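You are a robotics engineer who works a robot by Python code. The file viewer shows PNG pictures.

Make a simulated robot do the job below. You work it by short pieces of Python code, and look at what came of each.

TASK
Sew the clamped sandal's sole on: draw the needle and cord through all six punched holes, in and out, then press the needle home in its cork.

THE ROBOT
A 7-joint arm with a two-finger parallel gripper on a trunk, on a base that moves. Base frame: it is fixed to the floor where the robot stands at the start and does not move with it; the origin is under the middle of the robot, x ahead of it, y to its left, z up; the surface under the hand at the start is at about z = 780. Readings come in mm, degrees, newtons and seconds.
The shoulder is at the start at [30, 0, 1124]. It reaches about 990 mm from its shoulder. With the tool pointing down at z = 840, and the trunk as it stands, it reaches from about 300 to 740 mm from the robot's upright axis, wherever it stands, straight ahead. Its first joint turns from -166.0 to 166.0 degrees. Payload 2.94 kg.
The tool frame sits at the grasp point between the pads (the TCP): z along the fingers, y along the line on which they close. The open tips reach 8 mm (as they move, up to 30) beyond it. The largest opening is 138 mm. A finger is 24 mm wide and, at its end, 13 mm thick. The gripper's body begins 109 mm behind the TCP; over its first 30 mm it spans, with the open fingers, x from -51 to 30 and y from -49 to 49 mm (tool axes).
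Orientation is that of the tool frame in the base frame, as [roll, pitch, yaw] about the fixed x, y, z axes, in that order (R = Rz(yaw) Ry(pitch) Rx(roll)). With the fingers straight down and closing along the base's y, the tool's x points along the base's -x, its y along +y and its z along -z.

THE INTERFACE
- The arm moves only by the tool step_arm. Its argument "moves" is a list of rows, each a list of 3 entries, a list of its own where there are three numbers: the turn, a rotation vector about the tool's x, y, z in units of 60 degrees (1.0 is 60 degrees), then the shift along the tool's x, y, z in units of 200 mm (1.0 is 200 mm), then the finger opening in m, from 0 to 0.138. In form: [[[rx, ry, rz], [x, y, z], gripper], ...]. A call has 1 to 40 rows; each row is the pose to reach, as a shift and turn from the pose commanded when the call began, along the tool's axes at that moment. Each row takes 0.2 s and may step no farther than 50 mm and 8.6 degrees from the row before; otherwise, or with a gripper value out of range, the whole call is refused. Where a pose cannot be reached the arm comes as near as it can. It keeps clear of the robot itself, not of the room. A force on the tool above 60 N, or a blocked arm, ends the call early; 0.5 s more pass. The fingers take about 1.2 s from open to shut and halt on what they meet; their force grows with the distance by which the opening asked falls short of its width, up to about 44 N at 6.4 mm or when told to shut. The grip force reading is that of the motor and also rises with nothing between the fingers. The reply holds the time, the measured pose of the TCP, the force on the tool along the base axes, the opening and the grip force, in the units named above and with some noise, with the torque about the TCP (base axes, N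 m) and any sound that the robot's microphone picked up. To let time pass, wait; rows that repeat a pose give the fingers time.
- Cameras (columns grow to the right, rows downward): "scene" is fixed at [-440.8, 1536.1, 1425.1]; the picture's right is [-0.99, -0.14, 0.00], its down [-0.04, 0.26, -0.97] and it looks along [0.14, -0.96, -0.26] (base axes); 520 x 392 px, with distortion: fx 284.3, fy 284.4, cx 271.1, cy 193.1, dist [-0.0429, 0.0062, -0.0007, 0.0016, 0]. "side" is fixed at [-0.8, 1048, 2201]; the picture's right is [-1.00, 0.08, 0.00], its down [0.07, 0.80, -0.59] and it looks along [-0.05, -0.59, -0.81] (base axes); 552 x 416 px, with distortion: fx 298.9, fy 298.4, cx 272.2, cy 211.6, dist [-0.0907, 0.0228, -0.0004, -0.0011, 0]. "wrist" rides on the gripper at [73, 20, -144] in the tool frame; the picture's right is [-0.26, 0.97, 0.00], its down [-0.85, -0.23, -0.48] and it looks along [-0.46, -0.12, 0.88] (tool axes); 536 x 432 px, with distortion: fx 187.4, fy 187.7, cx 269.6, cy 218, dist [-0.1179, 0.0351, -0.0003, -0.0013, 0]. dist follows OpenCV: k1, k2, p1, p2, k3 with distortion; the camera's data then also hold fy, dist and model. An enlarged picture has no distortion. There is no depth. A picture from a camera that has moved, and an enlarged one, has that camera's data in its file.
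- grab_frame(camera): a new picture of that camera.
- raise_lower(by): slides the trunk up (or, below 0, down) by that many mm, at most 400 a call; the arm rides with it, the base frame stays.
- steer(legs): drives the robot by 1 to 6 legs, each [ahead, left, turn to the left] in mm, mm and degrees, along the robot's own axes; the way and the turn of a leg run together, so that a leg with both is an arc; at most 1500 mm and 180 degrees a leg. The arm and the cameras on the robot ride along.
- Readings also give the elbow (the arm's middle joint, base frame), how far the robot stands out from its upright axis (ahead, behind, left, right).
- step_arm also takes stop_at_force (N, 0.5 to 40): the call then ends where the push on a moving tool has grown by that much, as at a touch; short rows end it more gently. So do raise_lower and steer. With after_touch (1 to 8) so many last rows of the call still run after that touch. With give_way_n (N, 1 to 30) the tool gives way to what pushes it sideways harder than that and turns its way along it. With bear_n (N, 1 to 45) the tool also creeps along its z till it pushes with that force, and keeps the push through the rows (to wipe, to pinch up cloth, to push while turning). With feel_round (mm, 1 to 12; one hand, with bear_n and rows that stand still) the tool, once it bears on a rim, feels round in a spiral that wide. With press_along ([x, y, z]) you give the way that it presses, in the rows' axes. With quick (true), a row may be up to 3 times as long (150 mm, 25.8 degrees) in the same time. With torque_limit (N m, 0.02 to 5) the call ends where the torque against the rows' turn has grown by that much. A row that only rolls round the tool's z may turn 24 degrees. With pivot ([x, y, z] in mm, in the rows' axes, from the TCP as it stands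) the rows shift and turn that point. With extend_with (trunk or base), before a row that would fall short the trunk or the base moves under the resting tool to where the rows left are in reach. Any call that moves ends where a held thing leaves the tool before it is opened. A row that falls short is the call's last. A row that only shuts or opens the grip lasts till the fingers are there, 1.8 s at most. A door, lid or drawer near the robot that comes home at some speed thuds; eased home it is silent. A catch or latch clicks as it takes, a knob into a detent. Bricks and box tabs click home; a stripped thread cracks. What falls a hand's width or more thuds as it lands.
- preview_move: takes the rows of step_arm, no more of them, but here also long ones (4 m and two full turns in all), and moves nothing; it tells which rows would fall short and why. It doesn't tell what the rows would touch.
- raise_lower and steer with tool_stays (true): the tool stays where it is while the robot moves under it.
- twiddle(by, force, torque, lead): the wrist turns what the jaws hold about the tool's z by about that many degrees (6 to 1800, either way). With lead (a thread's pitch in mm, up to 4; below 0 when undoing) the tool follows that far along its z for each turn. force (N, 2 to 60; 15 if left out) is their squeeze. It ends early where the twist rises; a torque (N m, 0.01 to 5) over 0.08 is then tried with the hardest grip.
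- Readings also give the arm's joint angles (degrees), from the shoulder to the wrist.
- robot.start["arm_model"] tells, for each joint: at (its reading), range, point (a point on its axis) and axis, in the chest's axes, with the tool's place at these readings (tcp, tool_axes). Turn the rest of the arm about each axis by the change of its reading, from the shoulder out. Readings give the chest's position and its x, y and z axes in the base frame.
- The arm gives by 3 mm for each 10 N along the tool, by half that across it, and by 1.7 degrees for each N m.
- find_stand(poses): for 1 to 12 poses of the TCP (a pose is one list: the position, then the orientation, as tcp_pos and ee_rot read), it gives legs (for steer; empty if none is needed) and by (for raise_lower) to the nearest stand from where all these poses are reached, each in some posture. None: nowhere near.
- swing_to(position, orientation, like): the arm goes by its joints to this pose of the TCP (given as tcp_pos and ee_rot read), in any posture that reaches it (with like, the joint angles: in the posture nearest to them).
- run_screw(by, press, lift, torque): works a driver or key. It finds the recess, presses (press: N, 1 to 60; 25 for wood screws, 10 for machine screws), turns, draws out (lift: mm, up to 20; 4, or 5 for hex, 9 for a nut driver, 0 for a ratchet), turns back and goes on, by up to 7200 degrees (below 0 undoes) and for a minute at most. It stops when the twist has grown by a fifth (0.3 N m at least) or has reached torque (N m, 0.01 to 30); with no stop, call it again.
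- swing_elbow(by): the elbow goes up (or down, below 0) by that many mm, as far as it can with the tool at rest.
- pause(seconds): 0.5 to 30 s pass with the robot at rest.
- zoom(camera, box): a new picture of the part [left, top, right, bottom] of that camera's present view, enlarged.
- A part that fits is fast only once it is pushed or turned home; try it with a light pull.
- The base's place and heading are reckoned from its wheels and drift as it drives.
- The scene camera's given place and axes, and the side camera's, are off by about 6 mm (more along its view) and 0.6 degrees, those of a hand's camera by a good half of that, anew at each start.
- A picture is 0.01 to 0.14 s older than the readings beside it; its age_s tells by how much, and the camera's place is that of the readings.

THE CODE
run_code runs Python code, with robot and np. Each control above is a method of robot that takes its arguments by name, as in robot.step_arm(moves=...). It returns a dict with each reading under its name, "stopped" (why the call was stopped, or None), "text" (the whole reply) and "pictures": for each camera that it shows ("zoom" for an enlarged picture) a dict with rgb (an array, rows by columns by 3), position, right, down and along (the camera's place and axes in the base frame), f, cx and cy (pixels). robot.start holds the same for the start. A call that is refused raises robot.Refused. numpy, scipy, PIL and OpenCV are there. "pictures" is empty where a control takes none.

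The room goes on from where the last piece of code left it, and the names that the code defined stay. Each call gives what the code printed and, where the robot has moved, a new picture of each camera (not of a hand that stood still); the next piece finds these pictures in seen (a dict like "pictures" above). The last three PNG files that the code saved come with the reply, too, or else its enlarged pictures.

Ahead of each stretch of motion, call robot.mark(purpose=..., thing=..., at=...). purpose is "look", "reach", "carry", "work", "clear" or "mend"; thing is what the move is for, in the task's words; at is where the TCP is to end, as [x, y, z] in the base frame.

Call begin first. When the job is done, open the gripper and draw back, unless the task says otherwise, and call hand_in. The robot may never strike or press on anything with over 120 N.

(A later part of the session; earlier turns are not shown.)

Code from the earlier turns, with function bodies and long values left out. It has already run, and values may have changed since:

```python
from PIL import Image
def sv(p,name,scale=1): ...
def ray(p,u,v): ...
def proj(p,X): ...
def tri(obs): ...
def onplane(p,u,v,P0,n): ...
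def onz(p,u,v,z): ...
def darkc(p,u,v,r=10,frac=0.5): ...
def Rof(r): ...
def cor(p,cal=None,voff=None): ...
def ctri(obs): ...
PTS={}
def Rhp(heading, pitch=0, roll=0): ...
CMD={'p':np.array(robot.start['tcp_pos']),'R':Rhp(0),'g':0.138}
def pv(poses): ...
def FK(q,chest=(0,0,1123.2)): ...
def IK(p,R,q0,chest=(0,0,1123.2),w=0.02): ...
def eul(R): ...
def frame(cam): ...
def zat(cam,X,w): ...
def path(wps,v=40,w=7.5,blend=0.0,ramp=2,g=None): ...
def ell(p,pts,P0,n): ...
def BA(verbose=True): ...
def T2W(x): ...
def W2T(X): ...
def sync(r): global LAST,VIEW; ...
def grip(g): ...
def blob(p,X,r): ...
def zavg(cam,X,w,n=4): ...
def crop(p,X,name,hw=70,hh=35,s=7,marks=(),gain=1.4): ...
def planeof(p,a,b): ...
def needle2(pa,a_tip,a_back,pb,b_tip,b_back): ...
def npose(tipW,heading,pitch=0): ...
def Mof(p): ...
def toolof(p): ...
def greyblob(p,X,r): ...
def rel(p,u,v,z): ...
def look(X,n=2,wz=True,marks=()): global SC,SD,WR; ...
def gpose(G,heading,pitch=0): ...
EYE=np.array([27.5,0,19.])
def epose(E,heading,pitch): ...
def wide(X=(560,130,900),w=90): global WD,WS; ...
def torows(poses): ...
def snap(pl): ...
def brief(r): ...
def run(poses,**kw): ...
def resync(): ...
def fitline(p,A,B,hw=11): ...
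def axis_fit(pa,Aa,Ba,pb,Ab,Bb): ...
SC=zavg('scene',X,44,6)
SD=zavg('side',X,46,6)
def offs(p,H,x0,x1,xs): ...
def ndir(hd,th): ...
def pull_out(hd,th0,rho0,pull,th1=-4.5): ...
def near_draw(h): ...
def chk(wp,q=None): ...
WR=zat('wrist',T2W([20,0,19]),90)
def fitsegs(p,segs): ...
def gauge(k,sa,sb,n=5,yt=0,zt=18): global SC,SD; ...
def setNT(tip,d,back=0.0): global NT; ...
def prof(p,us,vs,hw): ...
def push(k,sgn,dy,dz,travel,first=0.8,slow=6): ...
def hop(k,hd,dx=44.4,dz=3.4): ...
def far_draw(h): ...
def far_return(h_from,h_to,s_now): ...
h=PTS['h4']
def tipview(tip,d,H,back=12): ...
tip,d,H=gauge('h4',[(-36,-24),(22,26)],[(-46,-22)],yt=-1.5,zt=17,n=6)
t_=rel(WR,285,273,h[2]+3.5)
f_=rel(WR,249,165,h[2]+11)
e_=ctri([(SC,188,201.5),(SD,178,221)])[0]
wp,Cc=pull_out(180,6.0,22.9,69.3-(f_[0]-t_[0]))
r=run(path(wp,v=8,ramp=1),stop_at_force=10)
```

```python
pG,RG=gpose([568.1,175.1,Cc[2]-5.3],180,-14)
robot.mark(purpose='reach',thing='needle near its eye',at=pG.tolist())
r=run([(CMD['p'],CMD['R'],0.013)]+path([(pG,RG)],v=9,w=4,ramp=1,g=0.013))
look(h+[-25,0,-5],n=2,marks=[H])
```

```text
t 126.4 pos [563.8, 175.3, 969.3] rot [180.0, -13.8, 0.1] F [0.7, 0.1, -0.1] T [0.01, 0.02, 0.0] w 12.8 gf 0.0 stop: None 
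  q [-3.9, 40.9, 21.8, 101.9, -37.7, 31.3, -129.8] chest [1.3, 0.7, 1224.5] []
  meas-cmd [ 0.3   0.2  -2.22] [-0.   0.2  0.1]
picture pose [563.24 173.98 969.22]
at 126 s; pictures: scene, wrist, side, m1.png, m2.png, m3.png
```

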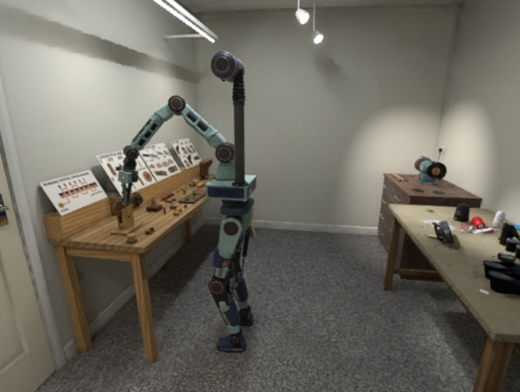

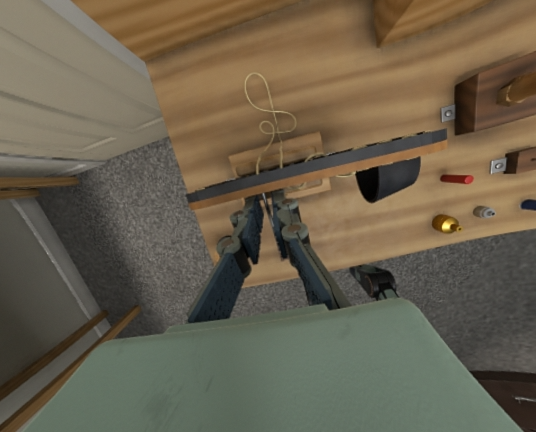

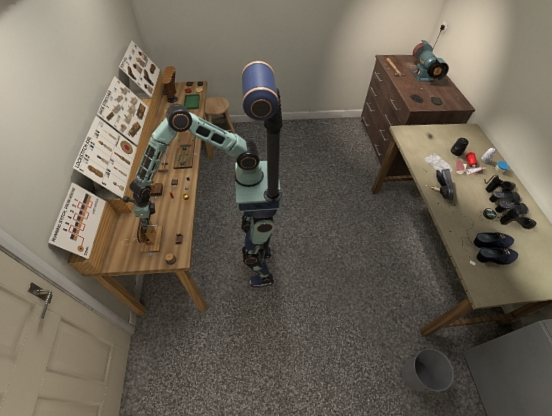

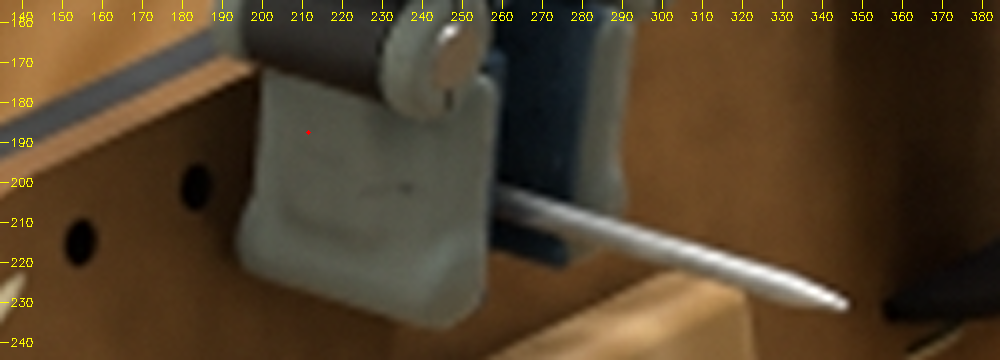

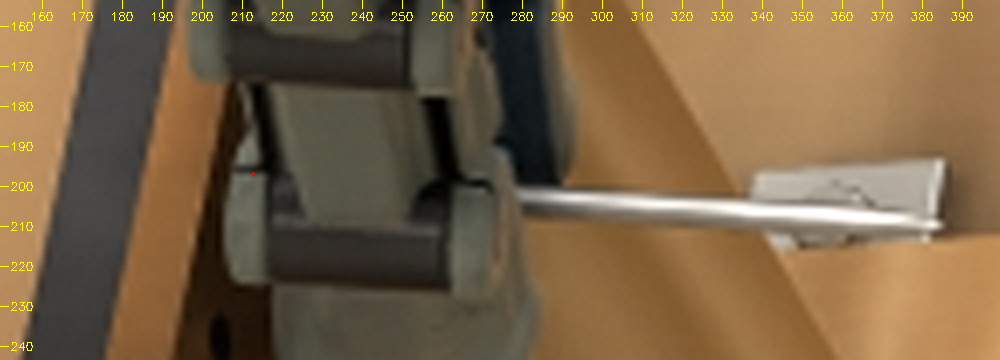

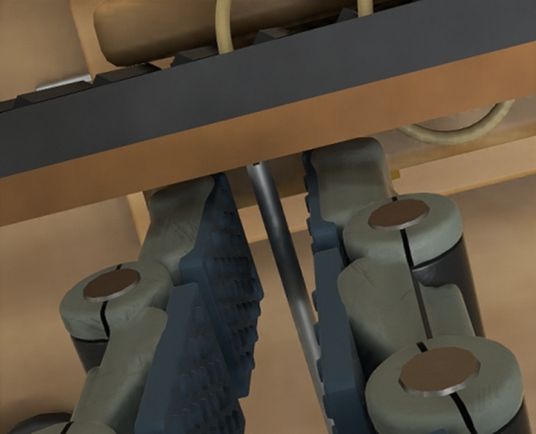

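```python
hc=np.array([583.6,175.1,Cc[2]-0.2]);nd=near_draw(hc)
r=pv([nd(s) for s in (15,60,150,300,480,600,700,770)]);assert 'every row' in r['text']
robot.mark(purpose='work',thing='draw cord through hole 4',at=nd(745)[0].tolist())
r=grip(0.0);assert 2<r['grip_width']<4
wp=[(*gpose([561.6,hc[1],hc[2]],180,0.5),6),(*nd(15),14)]+[(*nd(s),25 if s<100 else 36) for s in (35,60,100,150,220,300,380,450,520,600,660,708)]
r=run(path(wp,blend=0.4,ramp=1,w=8))
assert np.linalg.norm(r['ft_force'])<3 and not r['stopped']
r=run(path([nd(s) for s in (735,765)],v=4.5,ramp=0),stop_at_force=3.5)
print('s',np.linalg.norm(T2W(EYE)-h))
wide(h+[0,-20,0],w=46)
```

```text
every row is in reach
t 127.2 pos [564.0, 175.0, 969.4] rot [180.0, -13.8, 0.1] F [0.02, -0.17, 0.12] T [0.0, -0.02, 0.03] w 2.7 gf 39.8 stop: None 
  q [-3.9, 40.9, 21.8, 101.8, -37.7, 31.3, -129.8] chest [1.2, 0.6, 1224.5] []
  meas-cmd [ 0.5  -0.1  -2.12] [-0.   0.2  0.1]
t 132.9 pos [464.9, 539.5, 1584.2] rot [-179.7, 65.2, -114.3] F [0.9, 0.0, -0.6] T [0.0, -0.02, -0.01] w 2.7 gf 40.4 stop: None 
  q [-25.0, 17.7, 28.3, 56.1, 11.4, 45.6, -21.3] chest [1.1, 0.6, 1224.5] []
  meas-cmd [-1.17 -0.15  0.3 ] [ 0.17 -0.22 -0.12]
t 135.1 pos [464.2, 554.7, 1607.4] rot [-179.8, 68.8, -116.3] F [0.4, -1.4, -2.4] T [-0.05, -0.05, -0.06] w 2.7 gf 40.0 stop: stopped in row 9: the force on the tool changed by as much as was asked; the commanded pose now lies on the row's line, as far along as the tool got 
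  q [-28.5, 18.7, 27.1, 53.2, 8.3, 43.0, -17.4] chest [1.5, 0.7, 1224.5] []
  meas-cmd [-0.01  0.17 -0.11] [ 0.32 -0.24 -0.47]
s 737.4813884260259
at 135 s; pictures: scene, wrist, side, m1.png, m2.png
```

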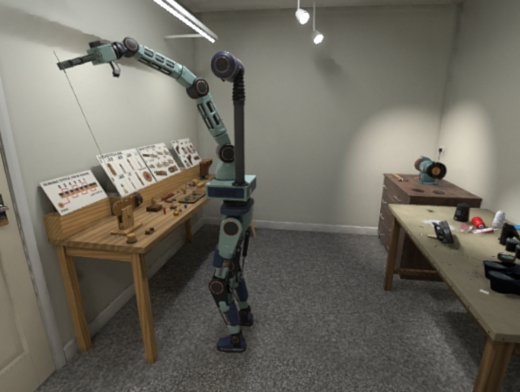

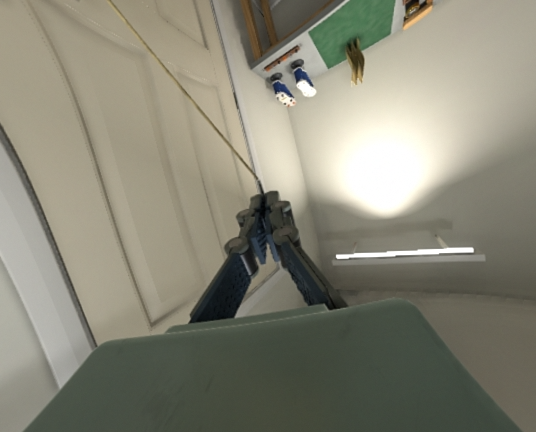

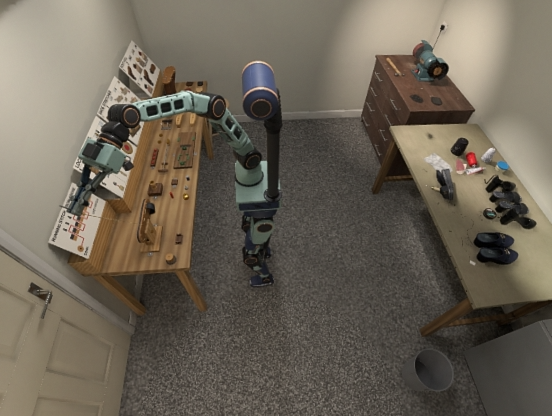

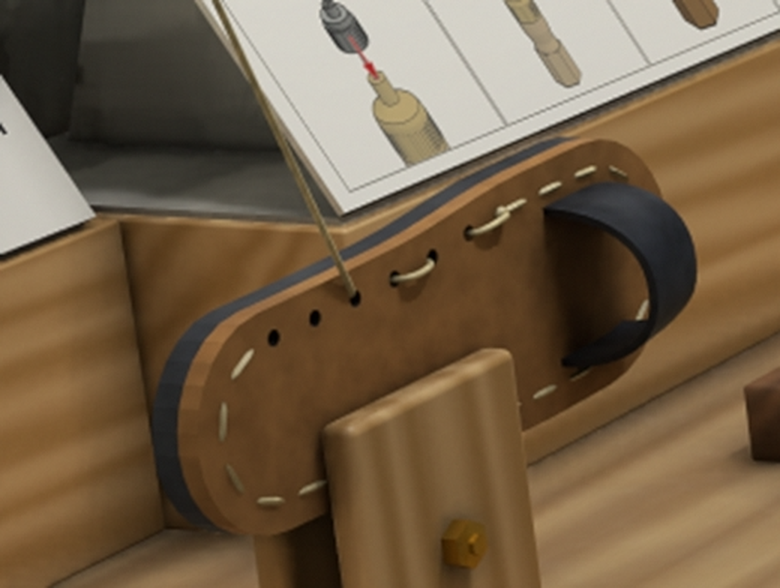

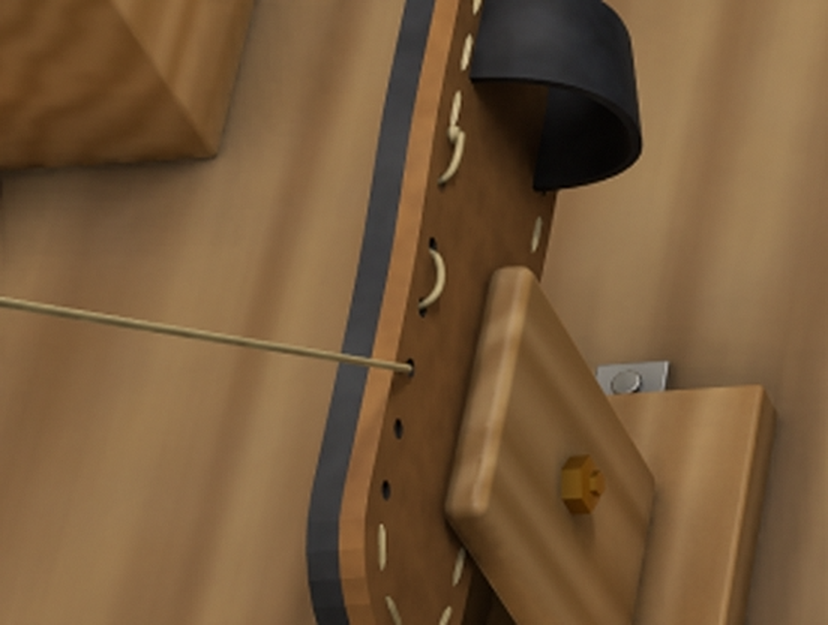

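```python
robot.mark(purpose='work',thing='draw stitch 4 tight',at=nd(746)[0].tolist())
r=run(path([nd(748)],v=2,ramp=0),stop_at_force=4)
print('s',np.linalg.norm(T2W(EYE)-h),np.linalg.norm(CMD['p']+CMD['R']@EYE-h))
wide(h+[0,-20,0],w=46);WR=zat('wrist',T2W([20,0,19]),90);sv(WR,'m3.png')
```

```text
t 137.0 pos [464.3, 557.2, 1611.4] rot [-179.3, 70.0, -116.2] F [1.0, -3.3, -4.6] T [-0.11, -0.01, -0.02] w 2.7 gf 40.1 stop: stopped in row 6: the force on the tool changed by as much as was asked; the commanded pose now lies on the row's line, as far along as the tool got 
  q [-29.0, 18.4, 26.8, 53.7, 7.7, 41.2, -16.7] chest [1.7, 0.5, 1224.5] []
  meas-cmd [ 0.42  0.17 -0.07] [ 0.8  -0.66 -0.59]
s 742.4819951517427 742.2514108888035
at 137 s; pictures: scene, wrist, side, m1.png, m2.png, m3.png
```

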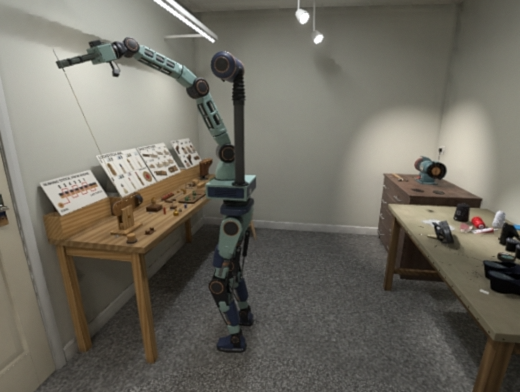

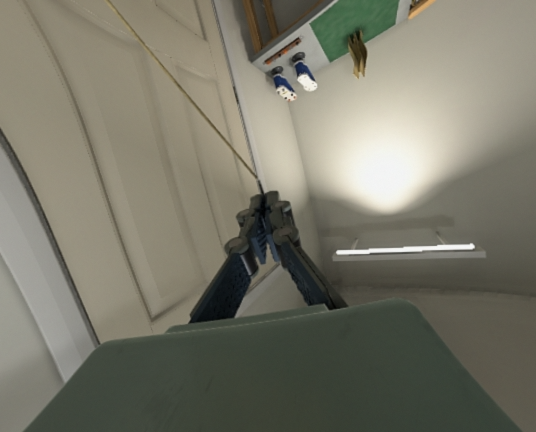

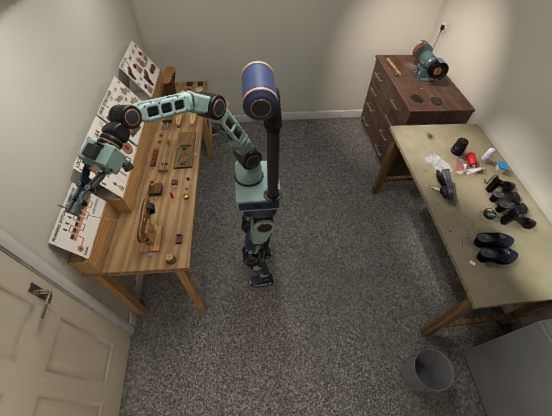

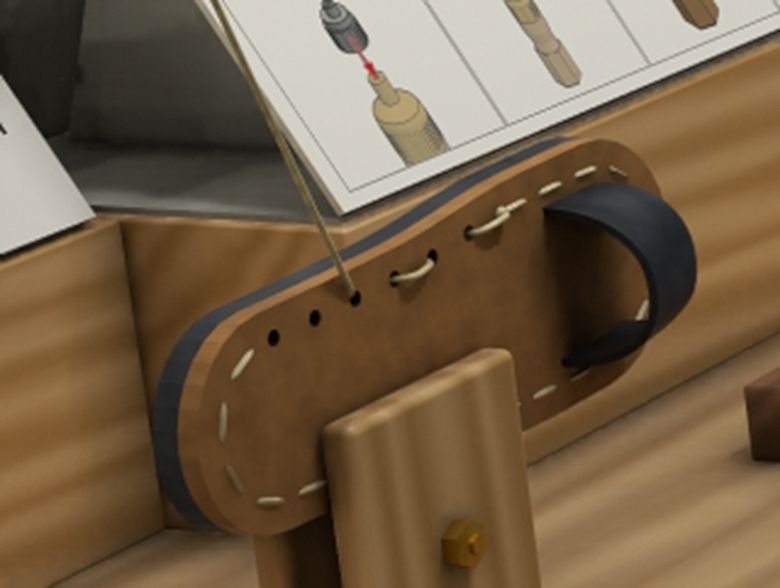

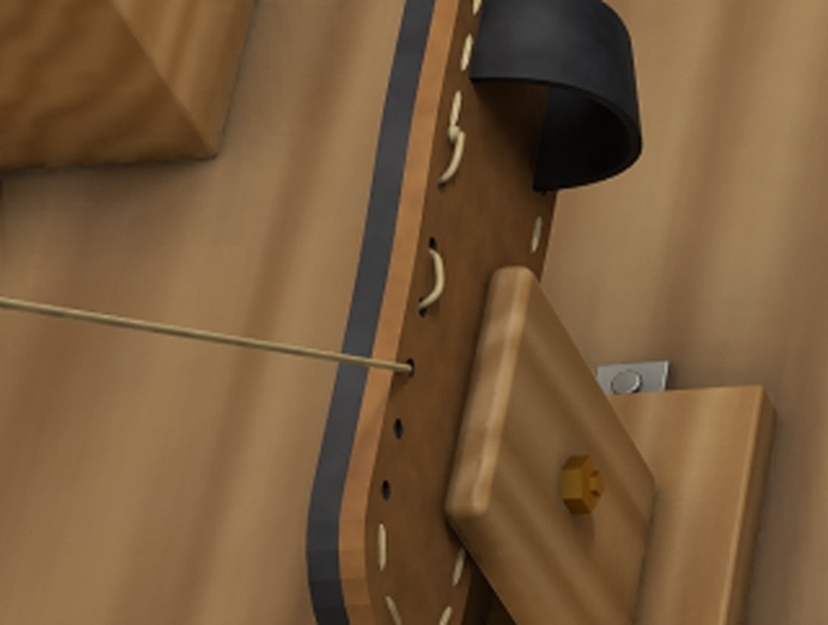

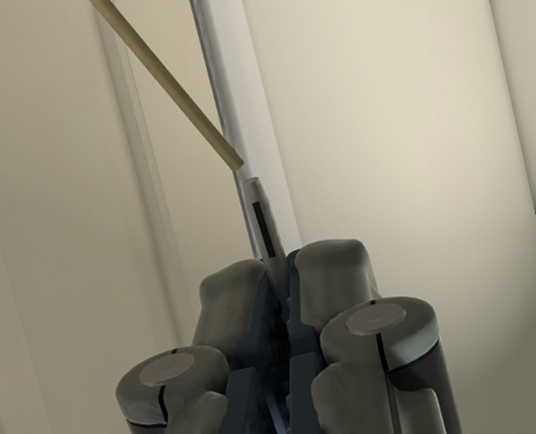

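```python
resync();h=PTS['h5']
ret=[epose([495,400,1480],40,42),epose([528,232,1330],12,10),epose([528,210,1140],0,2),epose([492,200,1030],0,0),epose(h+[-95,-0.5,-0.5],0,0)]
rows=path(ret,v=42,w=8.2,blend=1.2,ramp=2);print(len(rows))
r=pv([(p,R) for p,R,g in rows]);assert 'every row' in r['text']
robot.mark(purpose='carry',thing='needle to hole 5',at=ret[-1][0].tolist())
r=run(rows);resync()
tip,d,H=gauge('h5',[(-47,-24)],[(-46,-22),(18,25)],yt=1,n=6)
tipview(tip,d,H);sv(zat('side',np.array([520,190,850.]),70),'m3.png',1.3)
```

```text
22
every row is in reach
t 142.1 pos [515.3, 200.0, 975.7] rot [179.6, 0.0, -179.7] F [-0.4, 0.8, 0.1] T [0.01, 0.02, 0.03] w 2.7 gf 40.7 stop: None 
  q [-19.2, 40.1, 4.0, 96.3, -3.3, 43.5, 24.4] chest [1.2, 0.7, 1224.5] []
  meas-cmd [-1.28  4.51 -0.03] [0.4 0.  0.3]
 fit n 39 / 46 width 7.4 mad 0.07
 fit n 51 / 75 width 7.4 mad 0.06
hole [583.7  196.49 957.39] (model [584.08 195.99 957.23] ) tip [568.8  200.68 958.56] heading 1.1 pitch 1.13 tip in tool [-53.5    0.28  17.14] eye [27.8  -0.87 18.73]
marks [206.11 191.5 ] [213.51 208.17]
at 143 s; pictures: scene, wrist, side, m1.png, m2.png, m3.png
```

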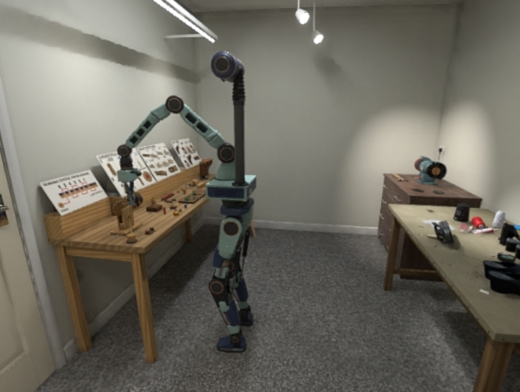

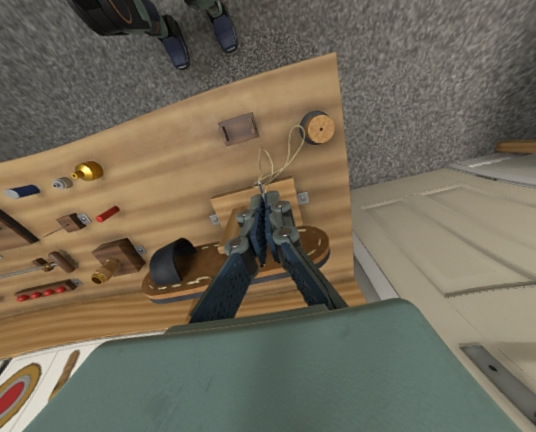

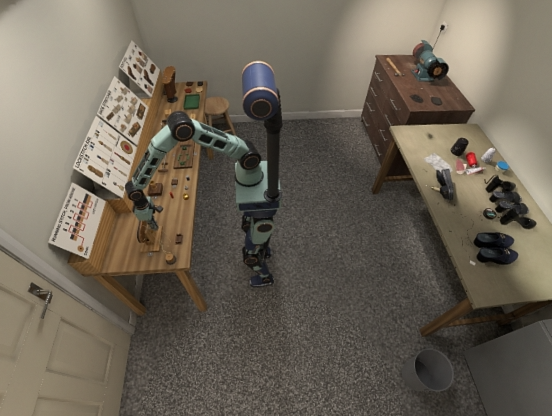

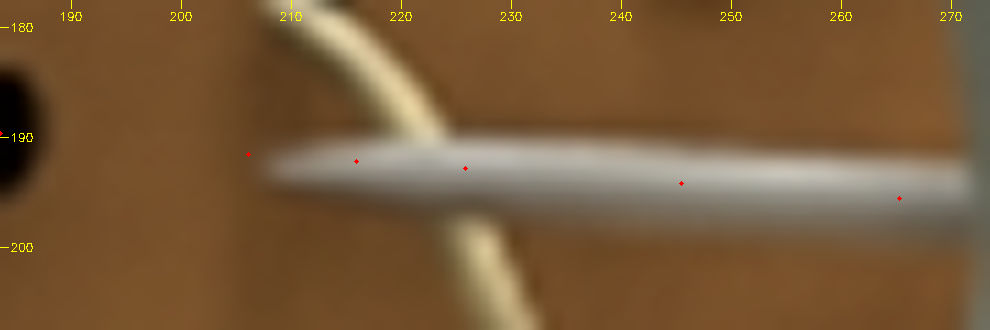

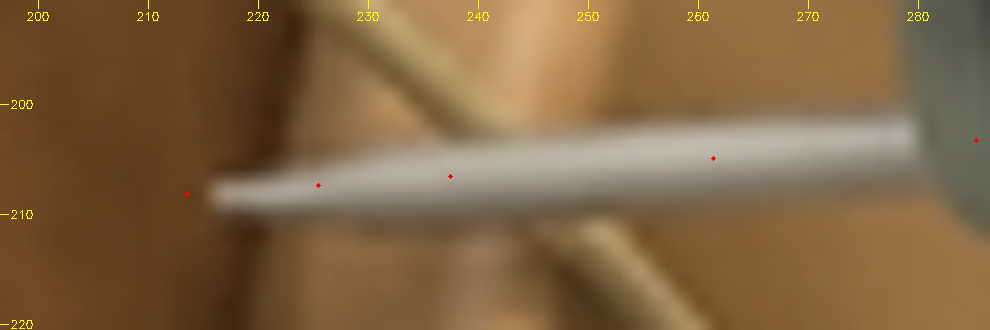

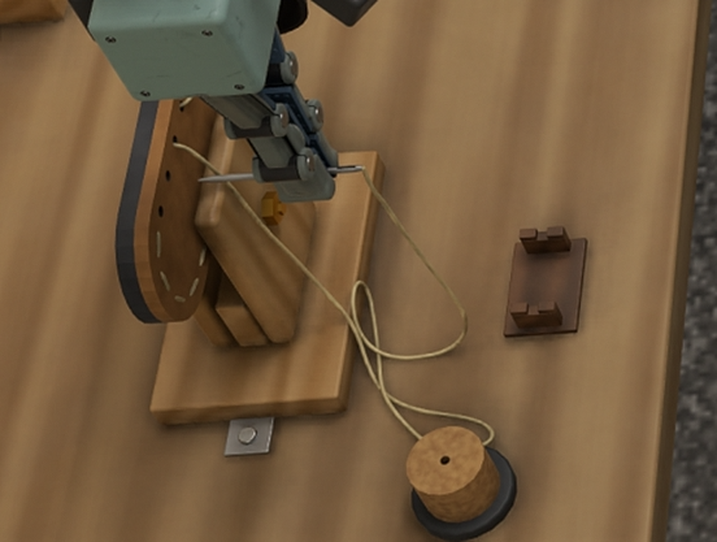

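```python
tip,d=needle2(SC,(207.3,192.9),(265,195.8),SD,(215.5,208.2),(275,204.6))
setNT(tip,d);pA,RA=npose(H+[-3.5,0,0.3],0)
robot.mark(purpose='carry',thing='needle to hole 5',at=pA.tolist())
r=run(path([(pA,RA)],v=6,ramp=1))
tip,d,H=gauge('h5',[(-47,-24)],[(-46,-22),(18,25)],yt=1,n=6)
tipview(tip,d,H,back=8)
```

```text
tip [568.36 200.3  957.83] res [0.17 0.17] heading -0.5360570065781746 pitch -0.49230898615173607 back pt [538.74 200.4  957.98]
  in tool: tip [-53.06  -0.1   17.87] back [-23.44   0.15  17.73]
t 143.8 pos [528.0, 195.3, 973.1] rot [-180.0, 0.4, -179.6] F [0.1, -0.9, -0.3] T [-0.01, 0.0, 0.04] w 2.7 gf 39.8 stop: None 
  q [-19.0, 41.3, 3.6, 94.3, -3.7, 44.2, 24.0] chest [1.3, 0.5, 1224.5] []
  meas-cmd [ 1.01 -0.52 -2.01] [ 0.    0.09 -0.44]
 fit n 42 / 45 width 6.8 mad 0.11
 fit n 50 / 76 width 7.1 mad 0.07
hole [583.76 196.44 957.61] (model [584.08 195.99 957.23] ) tip [581.62 196.2  957.77] heading 0.78 pitch 1.04 tip in tool [-53.52   0.53  15.7 ] eye [27.79 -0.01 16.61]
marks [199.58 188.91] [210.13 202.39]
at 144 s; pictures: scene, wrist, side, m1.png, m2.png
```

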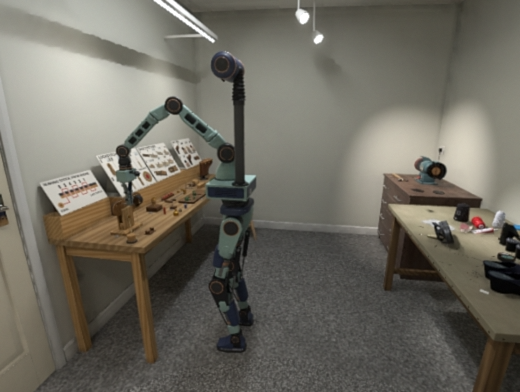

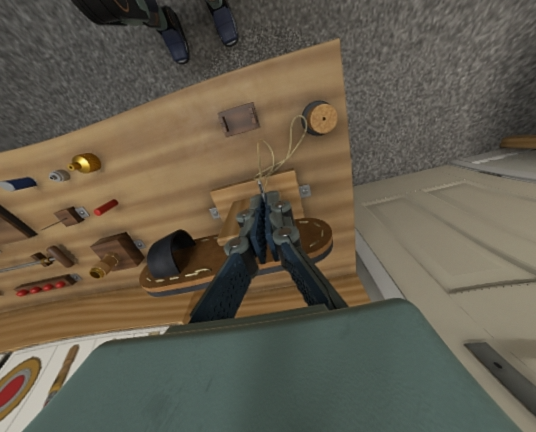

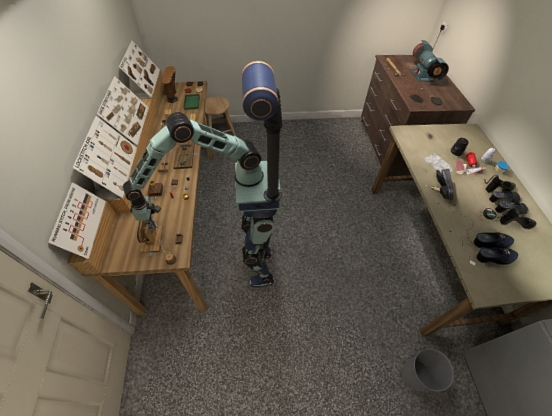

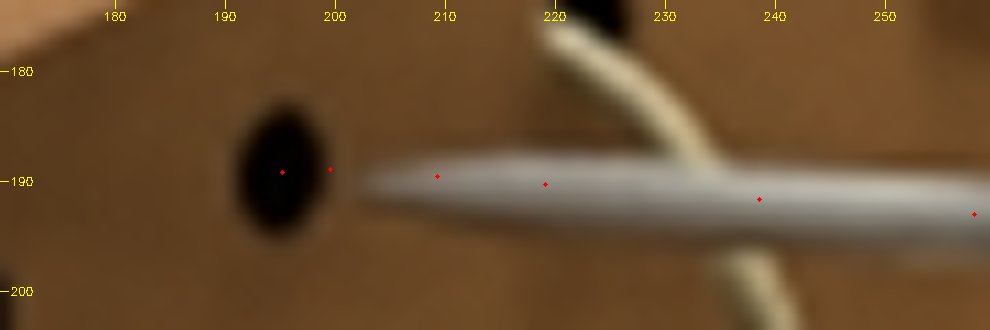

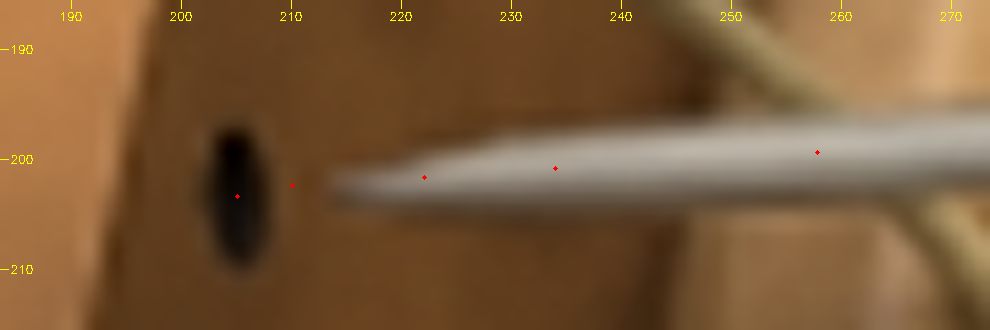

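```python
e=ctri([(SC,202,190.2),(SD,213.2,202.7)])[0]-H;print(e)
r=push(5,1,-e[1]*0.8,-e[2],39.5-e[0])
look(h+[10,0,0],n=2,marks=[H,H+[39.5,0,0]],wz=False)
```

```text
[-3.21 -0.44 -0.46]
t 146.8 pos [569.8, 196.8, 974.8] rot [-180.0, 0.5, -179.6] F [-0.5, -0.4, -0.1] T [0.02, -0.01, -0.03] w 2.7 gf 40.3 stop: None 
  q [-17.8, 46.4, 3.5, 84.2, -3.7, 49.1, 22.3] chest [1.1, 0.6, 1224.5] []
  meas-cmd [ 0.1   0.63 -0.46] [ 0.   -0.01 -0.44]
at 147 s; pictures: scene, wrist, side, m1.png, m2.png
```

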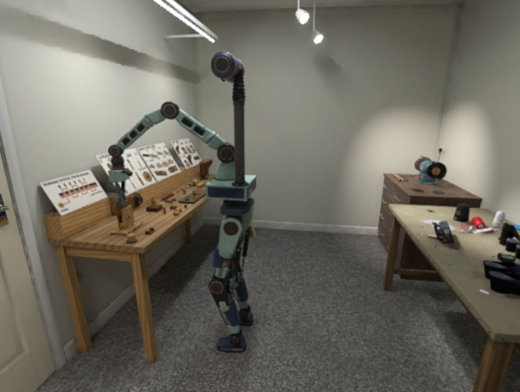

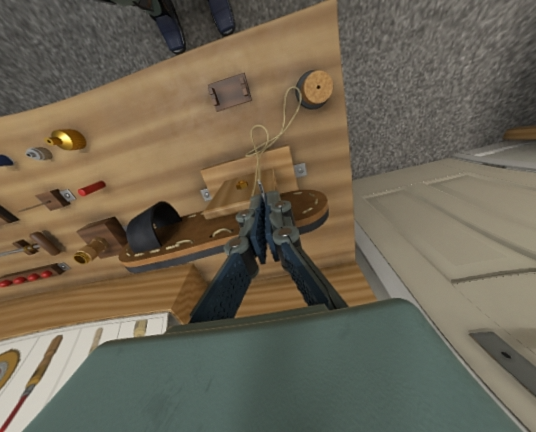

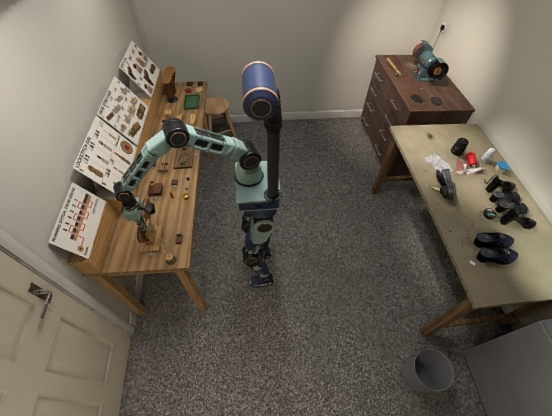

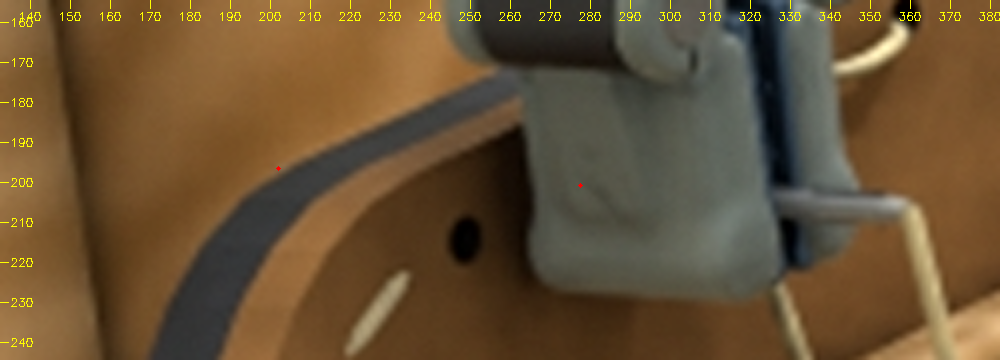

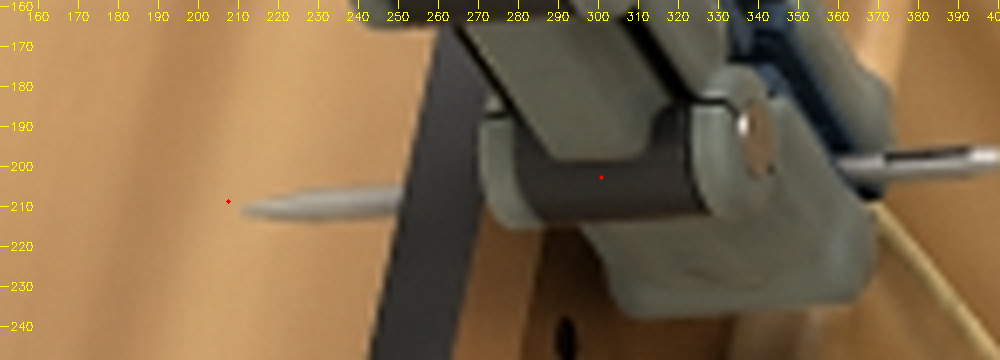

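```python
r=hop(5,0,dx=44.8,dz=4.4)
look(h+[0,0,0],n=3,marks=[H,H+[-42.8,0,0]])
```

```text
t 149.6 pos [614.5, 196.7, 978.5] rot [-179.8, 0.0, 179.6] F [-0.3, -0.4, 0.9] T [0.0, -0.01, 0.03] w 12.9 gf 0.1 stop: None 
  q [-16.7, 52.5, 3.3, 71.1, -3.3, 56.5, 21.0] chest [1.2, 0.6, 1224.5] []
  meas-cmd [ 0.    0.53 -1.16] [-0.2  0.  -0.4]
picture pose [616.32 195.69 979.23]
at 150 s; pictures: scene, wrist, side, m1.png, m2.png, m3.png
```

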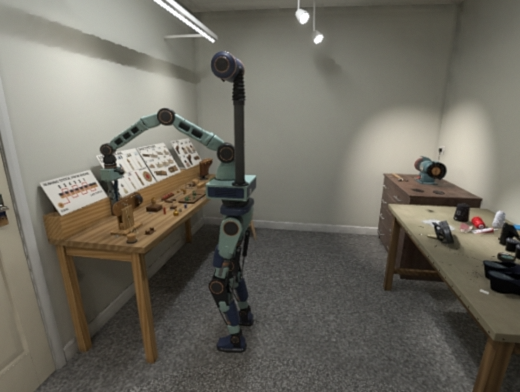

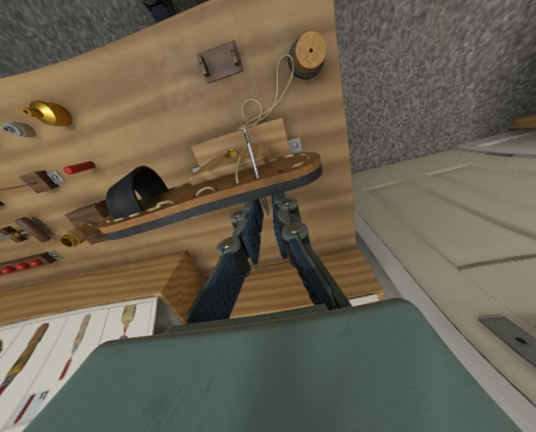

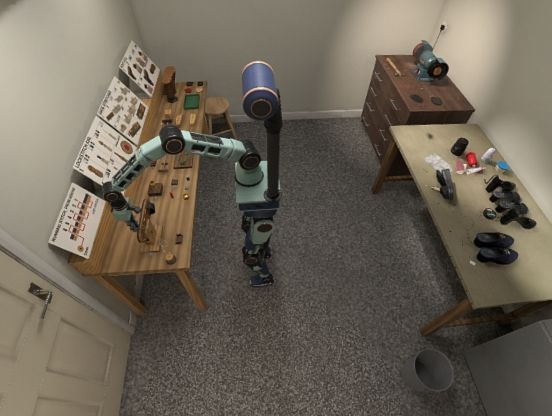

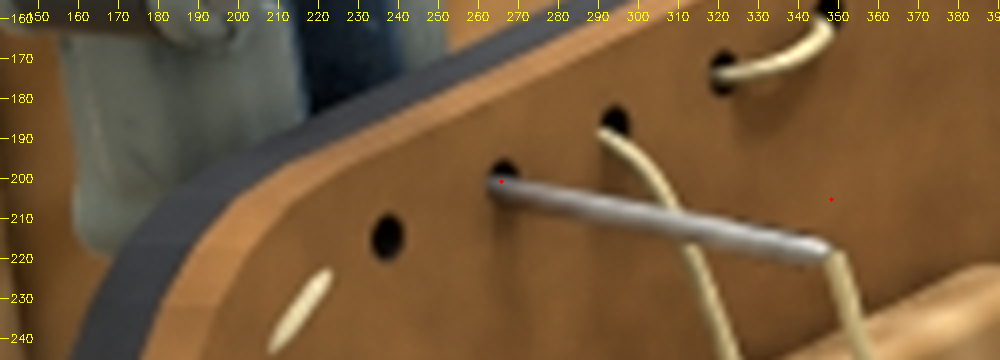

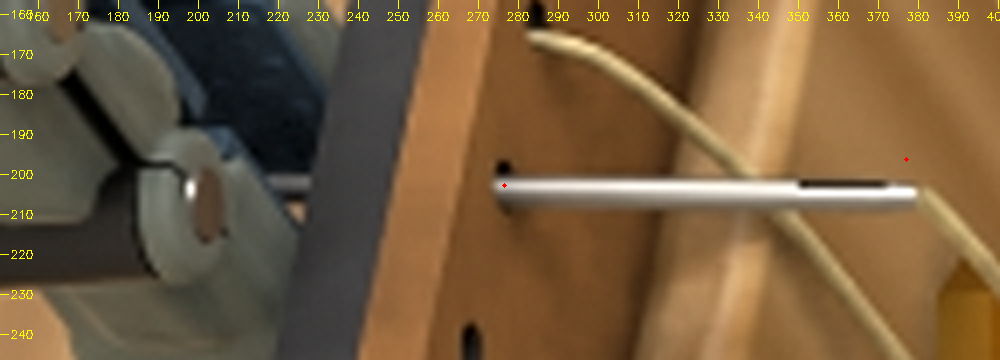

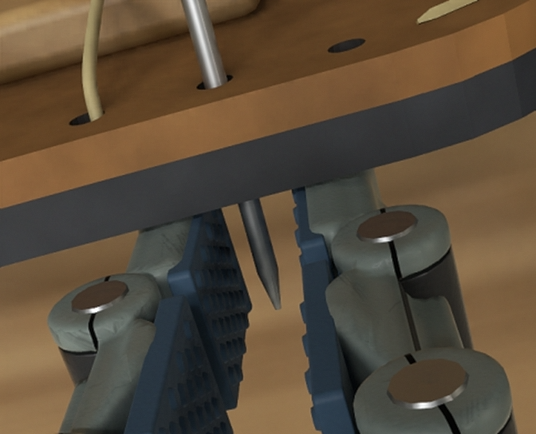

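```python
t_=rel(WR,278,309,h[2]+4.3);f_=rel(WR,238,203,h[2]+11);print('tip',t_,'face',f_,'protrusion',f_[0]-t_[0])
xface=CMD['p'][0]-f_[0]
wp,Cc=pull_out(0,8.2,22.9,69.0-(f_[0]-t_[0]),th1=0.5);print(Cc)
r=pv(wp);assert 'every row' in r['text']
robot.mark(purpose='work',thing='draw needle through hole 5',at=wp[-1][0].tolist())
r=grip(0.0);assert 2<r['grip_width']<4
r=run(path(wp,v=8,ramp=1),stop_at_force=10)
look(h+[35,0,0],n=2,marks=[H],wz=False);g1=zat('wrist',h+[16,-25,0],130);Image.fromarray(np.clip((np.asarray(g1['rgb'],float)/255)**0.7*255,0,255).astype(np.uint8)).resize((1072,868),Image.LANCZOS).save('m3.png')
```

```text
tip [-8.73 -1.49 17.7 ] face [13.84 -1.65 11.01] protrusion 22.57606447679771
[591.83 196.17 957.4 ]
every row is in reach
t 150.3 pos [614.6, 196.5, 978.4] rot [-179.8, 0.0, 179.6] F [0.14, -0.66, -0.12] T [-0.03, -0.03, 0.02] w 2.7 gf 40.2 stop: None 
  q [-16.7, 52.5, 3.3, 71.1, -3.3, 56.5, 21.0] chest [1.2, 0.5, 1224.5] []
  meas-cmd [ 0.1   0.33 -1.26] [-0.2  0.  -0.4]
t 152.8 pos [664.3, 195.7, 975.8] rot [-180.0, -7.5, 179.7] F [0.0, 0.7, -1.2] T [-0.02, 0.0, 0.0] w 2.7 gf 40.5 stop: None 
  q [-15.0, 71.2, 4.3, 34.4, -1.9, 81.6, 17.3] chest [1.2, 0.7, 1224.5] []
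  meas-cmd [ 0.6  -0.47 -1.03] [-0.  -0.2 -0.3]
at 153 s; pictures: scene, wrist, side, m1.png, m2.png, m3.png
```

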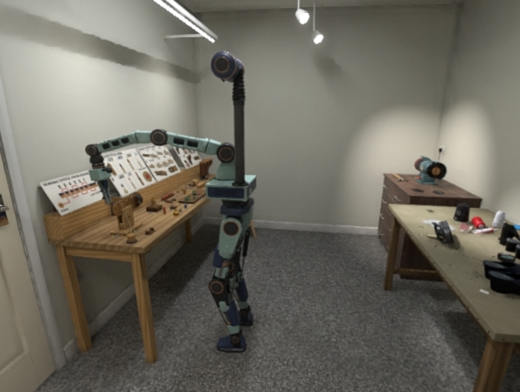

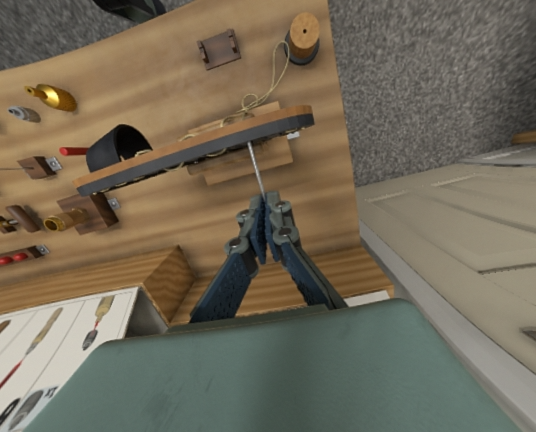

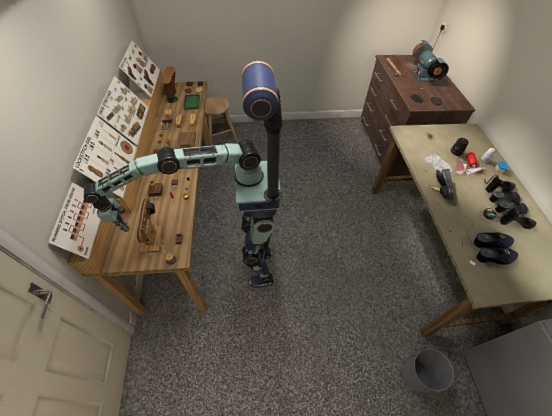

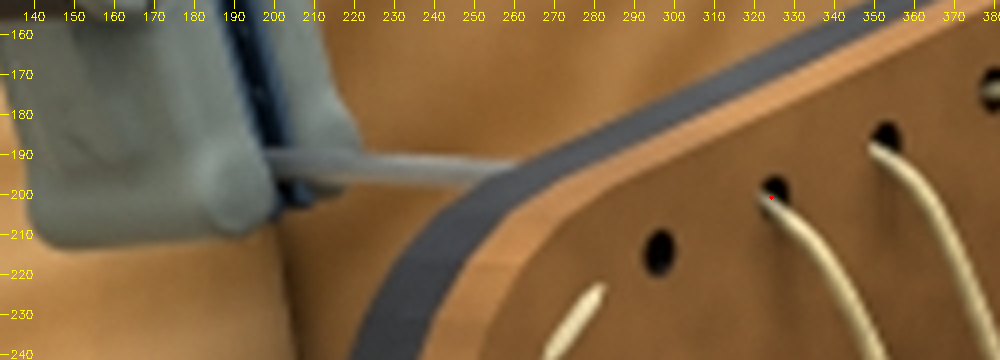

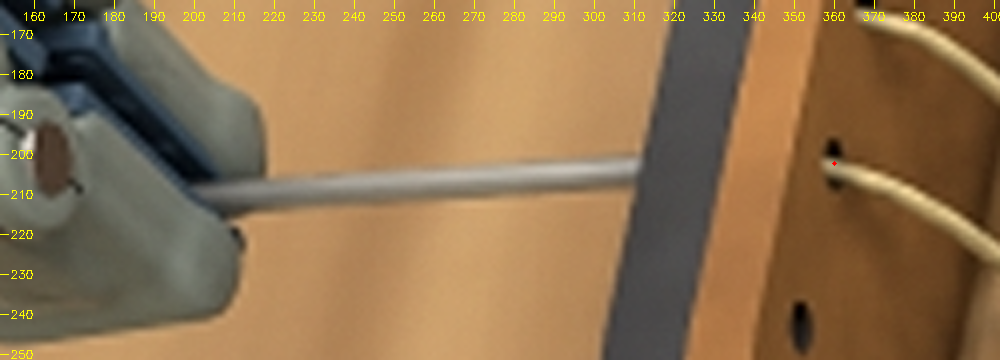

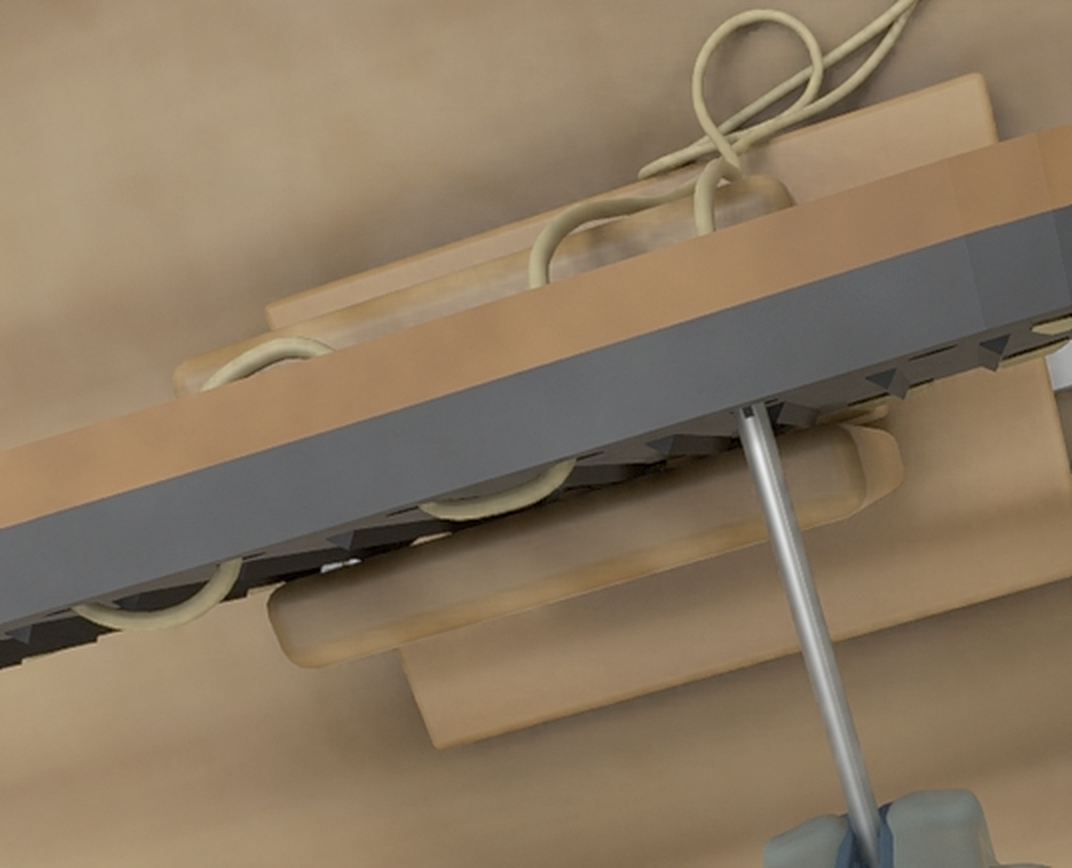

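```python
pG,RG=gpose([xface+15.9,195.9,Cc[2]-5.2],0,-14)
robot.mark(purpose='reach',thing='needle near its eye',at=pG.tolist())
r=run([(CMD['p'],CMD['R'],0.013)]+path([(pG,RG)],v=9,w=4,ramp=1,g=0.013))
look(h+[45,0,0],n=2,marks=[H])
```

```text
t 154.9 pos [620.4, 196.1, 971.1] rot [-179.9, -13.9, 179.7] F [-0.9, 0.1, 0.2] T [0.02, 0.0, 0.02] w 12.7 gf 0.0 stop: None 
  q [-14.7, 67.9, 5.2, 43.2, -0.8, 82.3, 17.7] chest [1.4, 0.7, 1224.5] []
  meas-cmd [-0.75  0.2   0.47] [-0.1  -0.1  -0.28]
picture pose [622.74 195.33 970.29]
at 155 s; pictures: scene, wrist, side, m1.png, m2.png, m3.png
```

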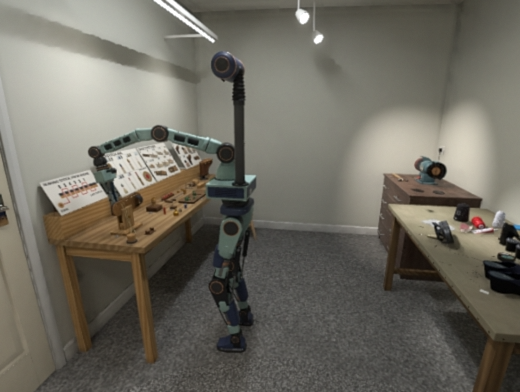

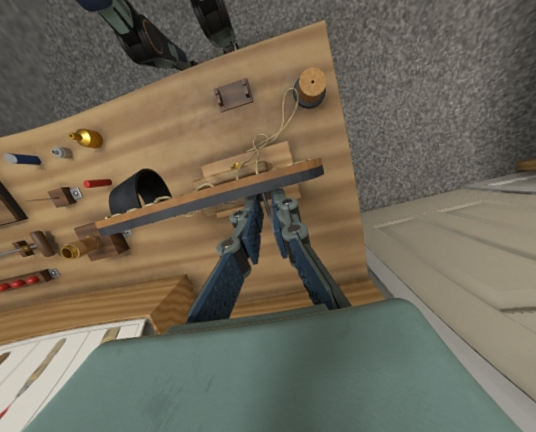

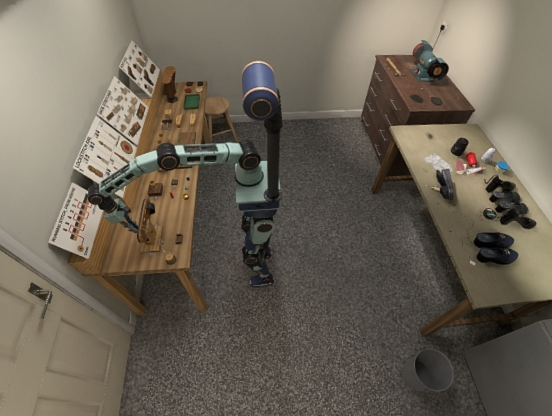

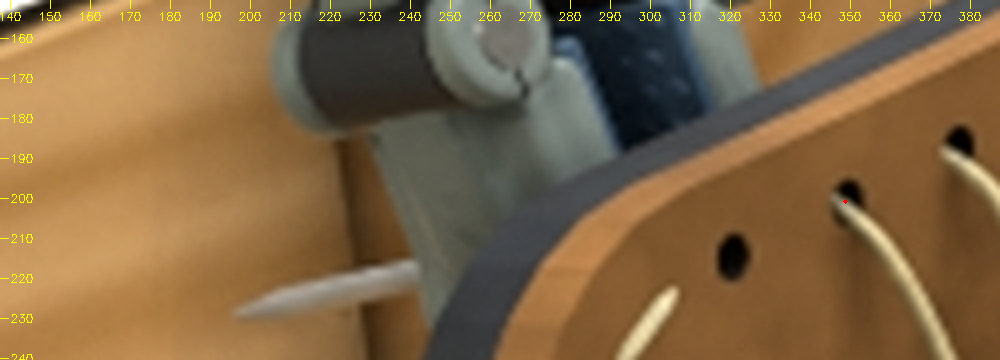

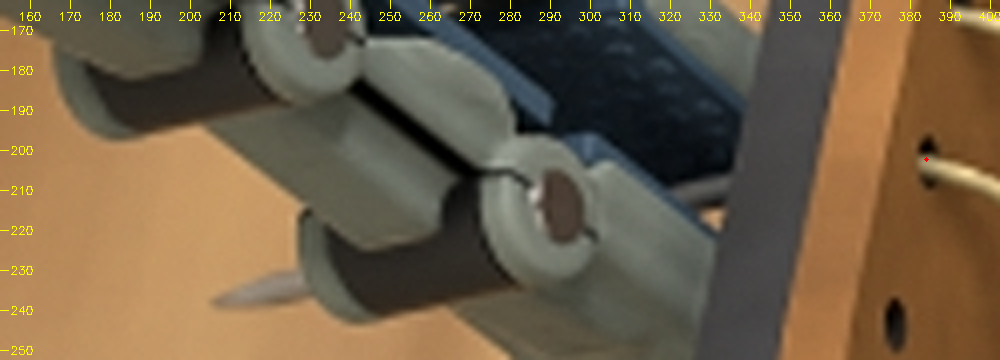

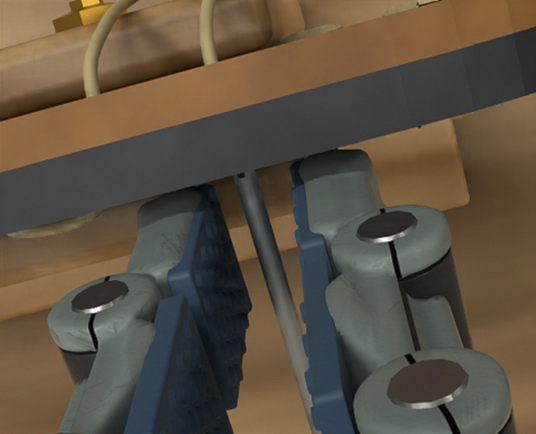

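```python
hc=np.array([584.5,195.9,Cc[2]]);fd=far_draw(hc)
r=pv([fd(s) for s in (15,60,150,300,400,600,730)]);assert 'every row' in r['text']
robot.mark(purpose='work',thing='draw cord through hole 5',at=fd(420)[0].tolist())
r=grip(0.0);assert 2<r['grip_width']<4
wp=[(*gpose([623,hc[1],hc[2]],0,0),6),(*fd(15),14)]+[(*fd(s),25 if s<100 else 35) for s in (35,60,100,150,220,300,420)]
r=run(path(wp,blend=0.4,ramp=1))
wide((540,190,870),w=70)
```

```text
every row is in reach
t 155.7 pos [620.3, 196.1, 970.9] rot [-179.9, -13.9, 179.7] F [0.12, 0.17, 0.13] T [-0.01, 0.0, 0.03] w 2.6 gf 40.5 stop: None 
  q [-14.7, 68.0, 5.2, 43.1, -0.8, 82.4, 17.7] chest [1.2, 0.6, 1224.5] []
  meas-cmd [-0.85  0.2   0.27] [-0.1  -0.1  -0.28]
t 159.8 pos [752.8, 173.7, 1379.0] rot [180.0, 55.1, 179.5] F [0.5, 0.1, -0.4] T [-0.01, 0.03, -0.01] w 2.6 gf 40.9 stop: None 
  q [-27.3, 24.6, -12.0, 71.7, -20.2, 32.8, 31.1] chest [1.3, 0.6, 1224.5] []
  meas-cmd [ 0.23 -0.13 -2.76] [ 0.    0.02 -0.5 ]
at 160 s; pictures: scene, wrist, side, m1.png, m2.png
```

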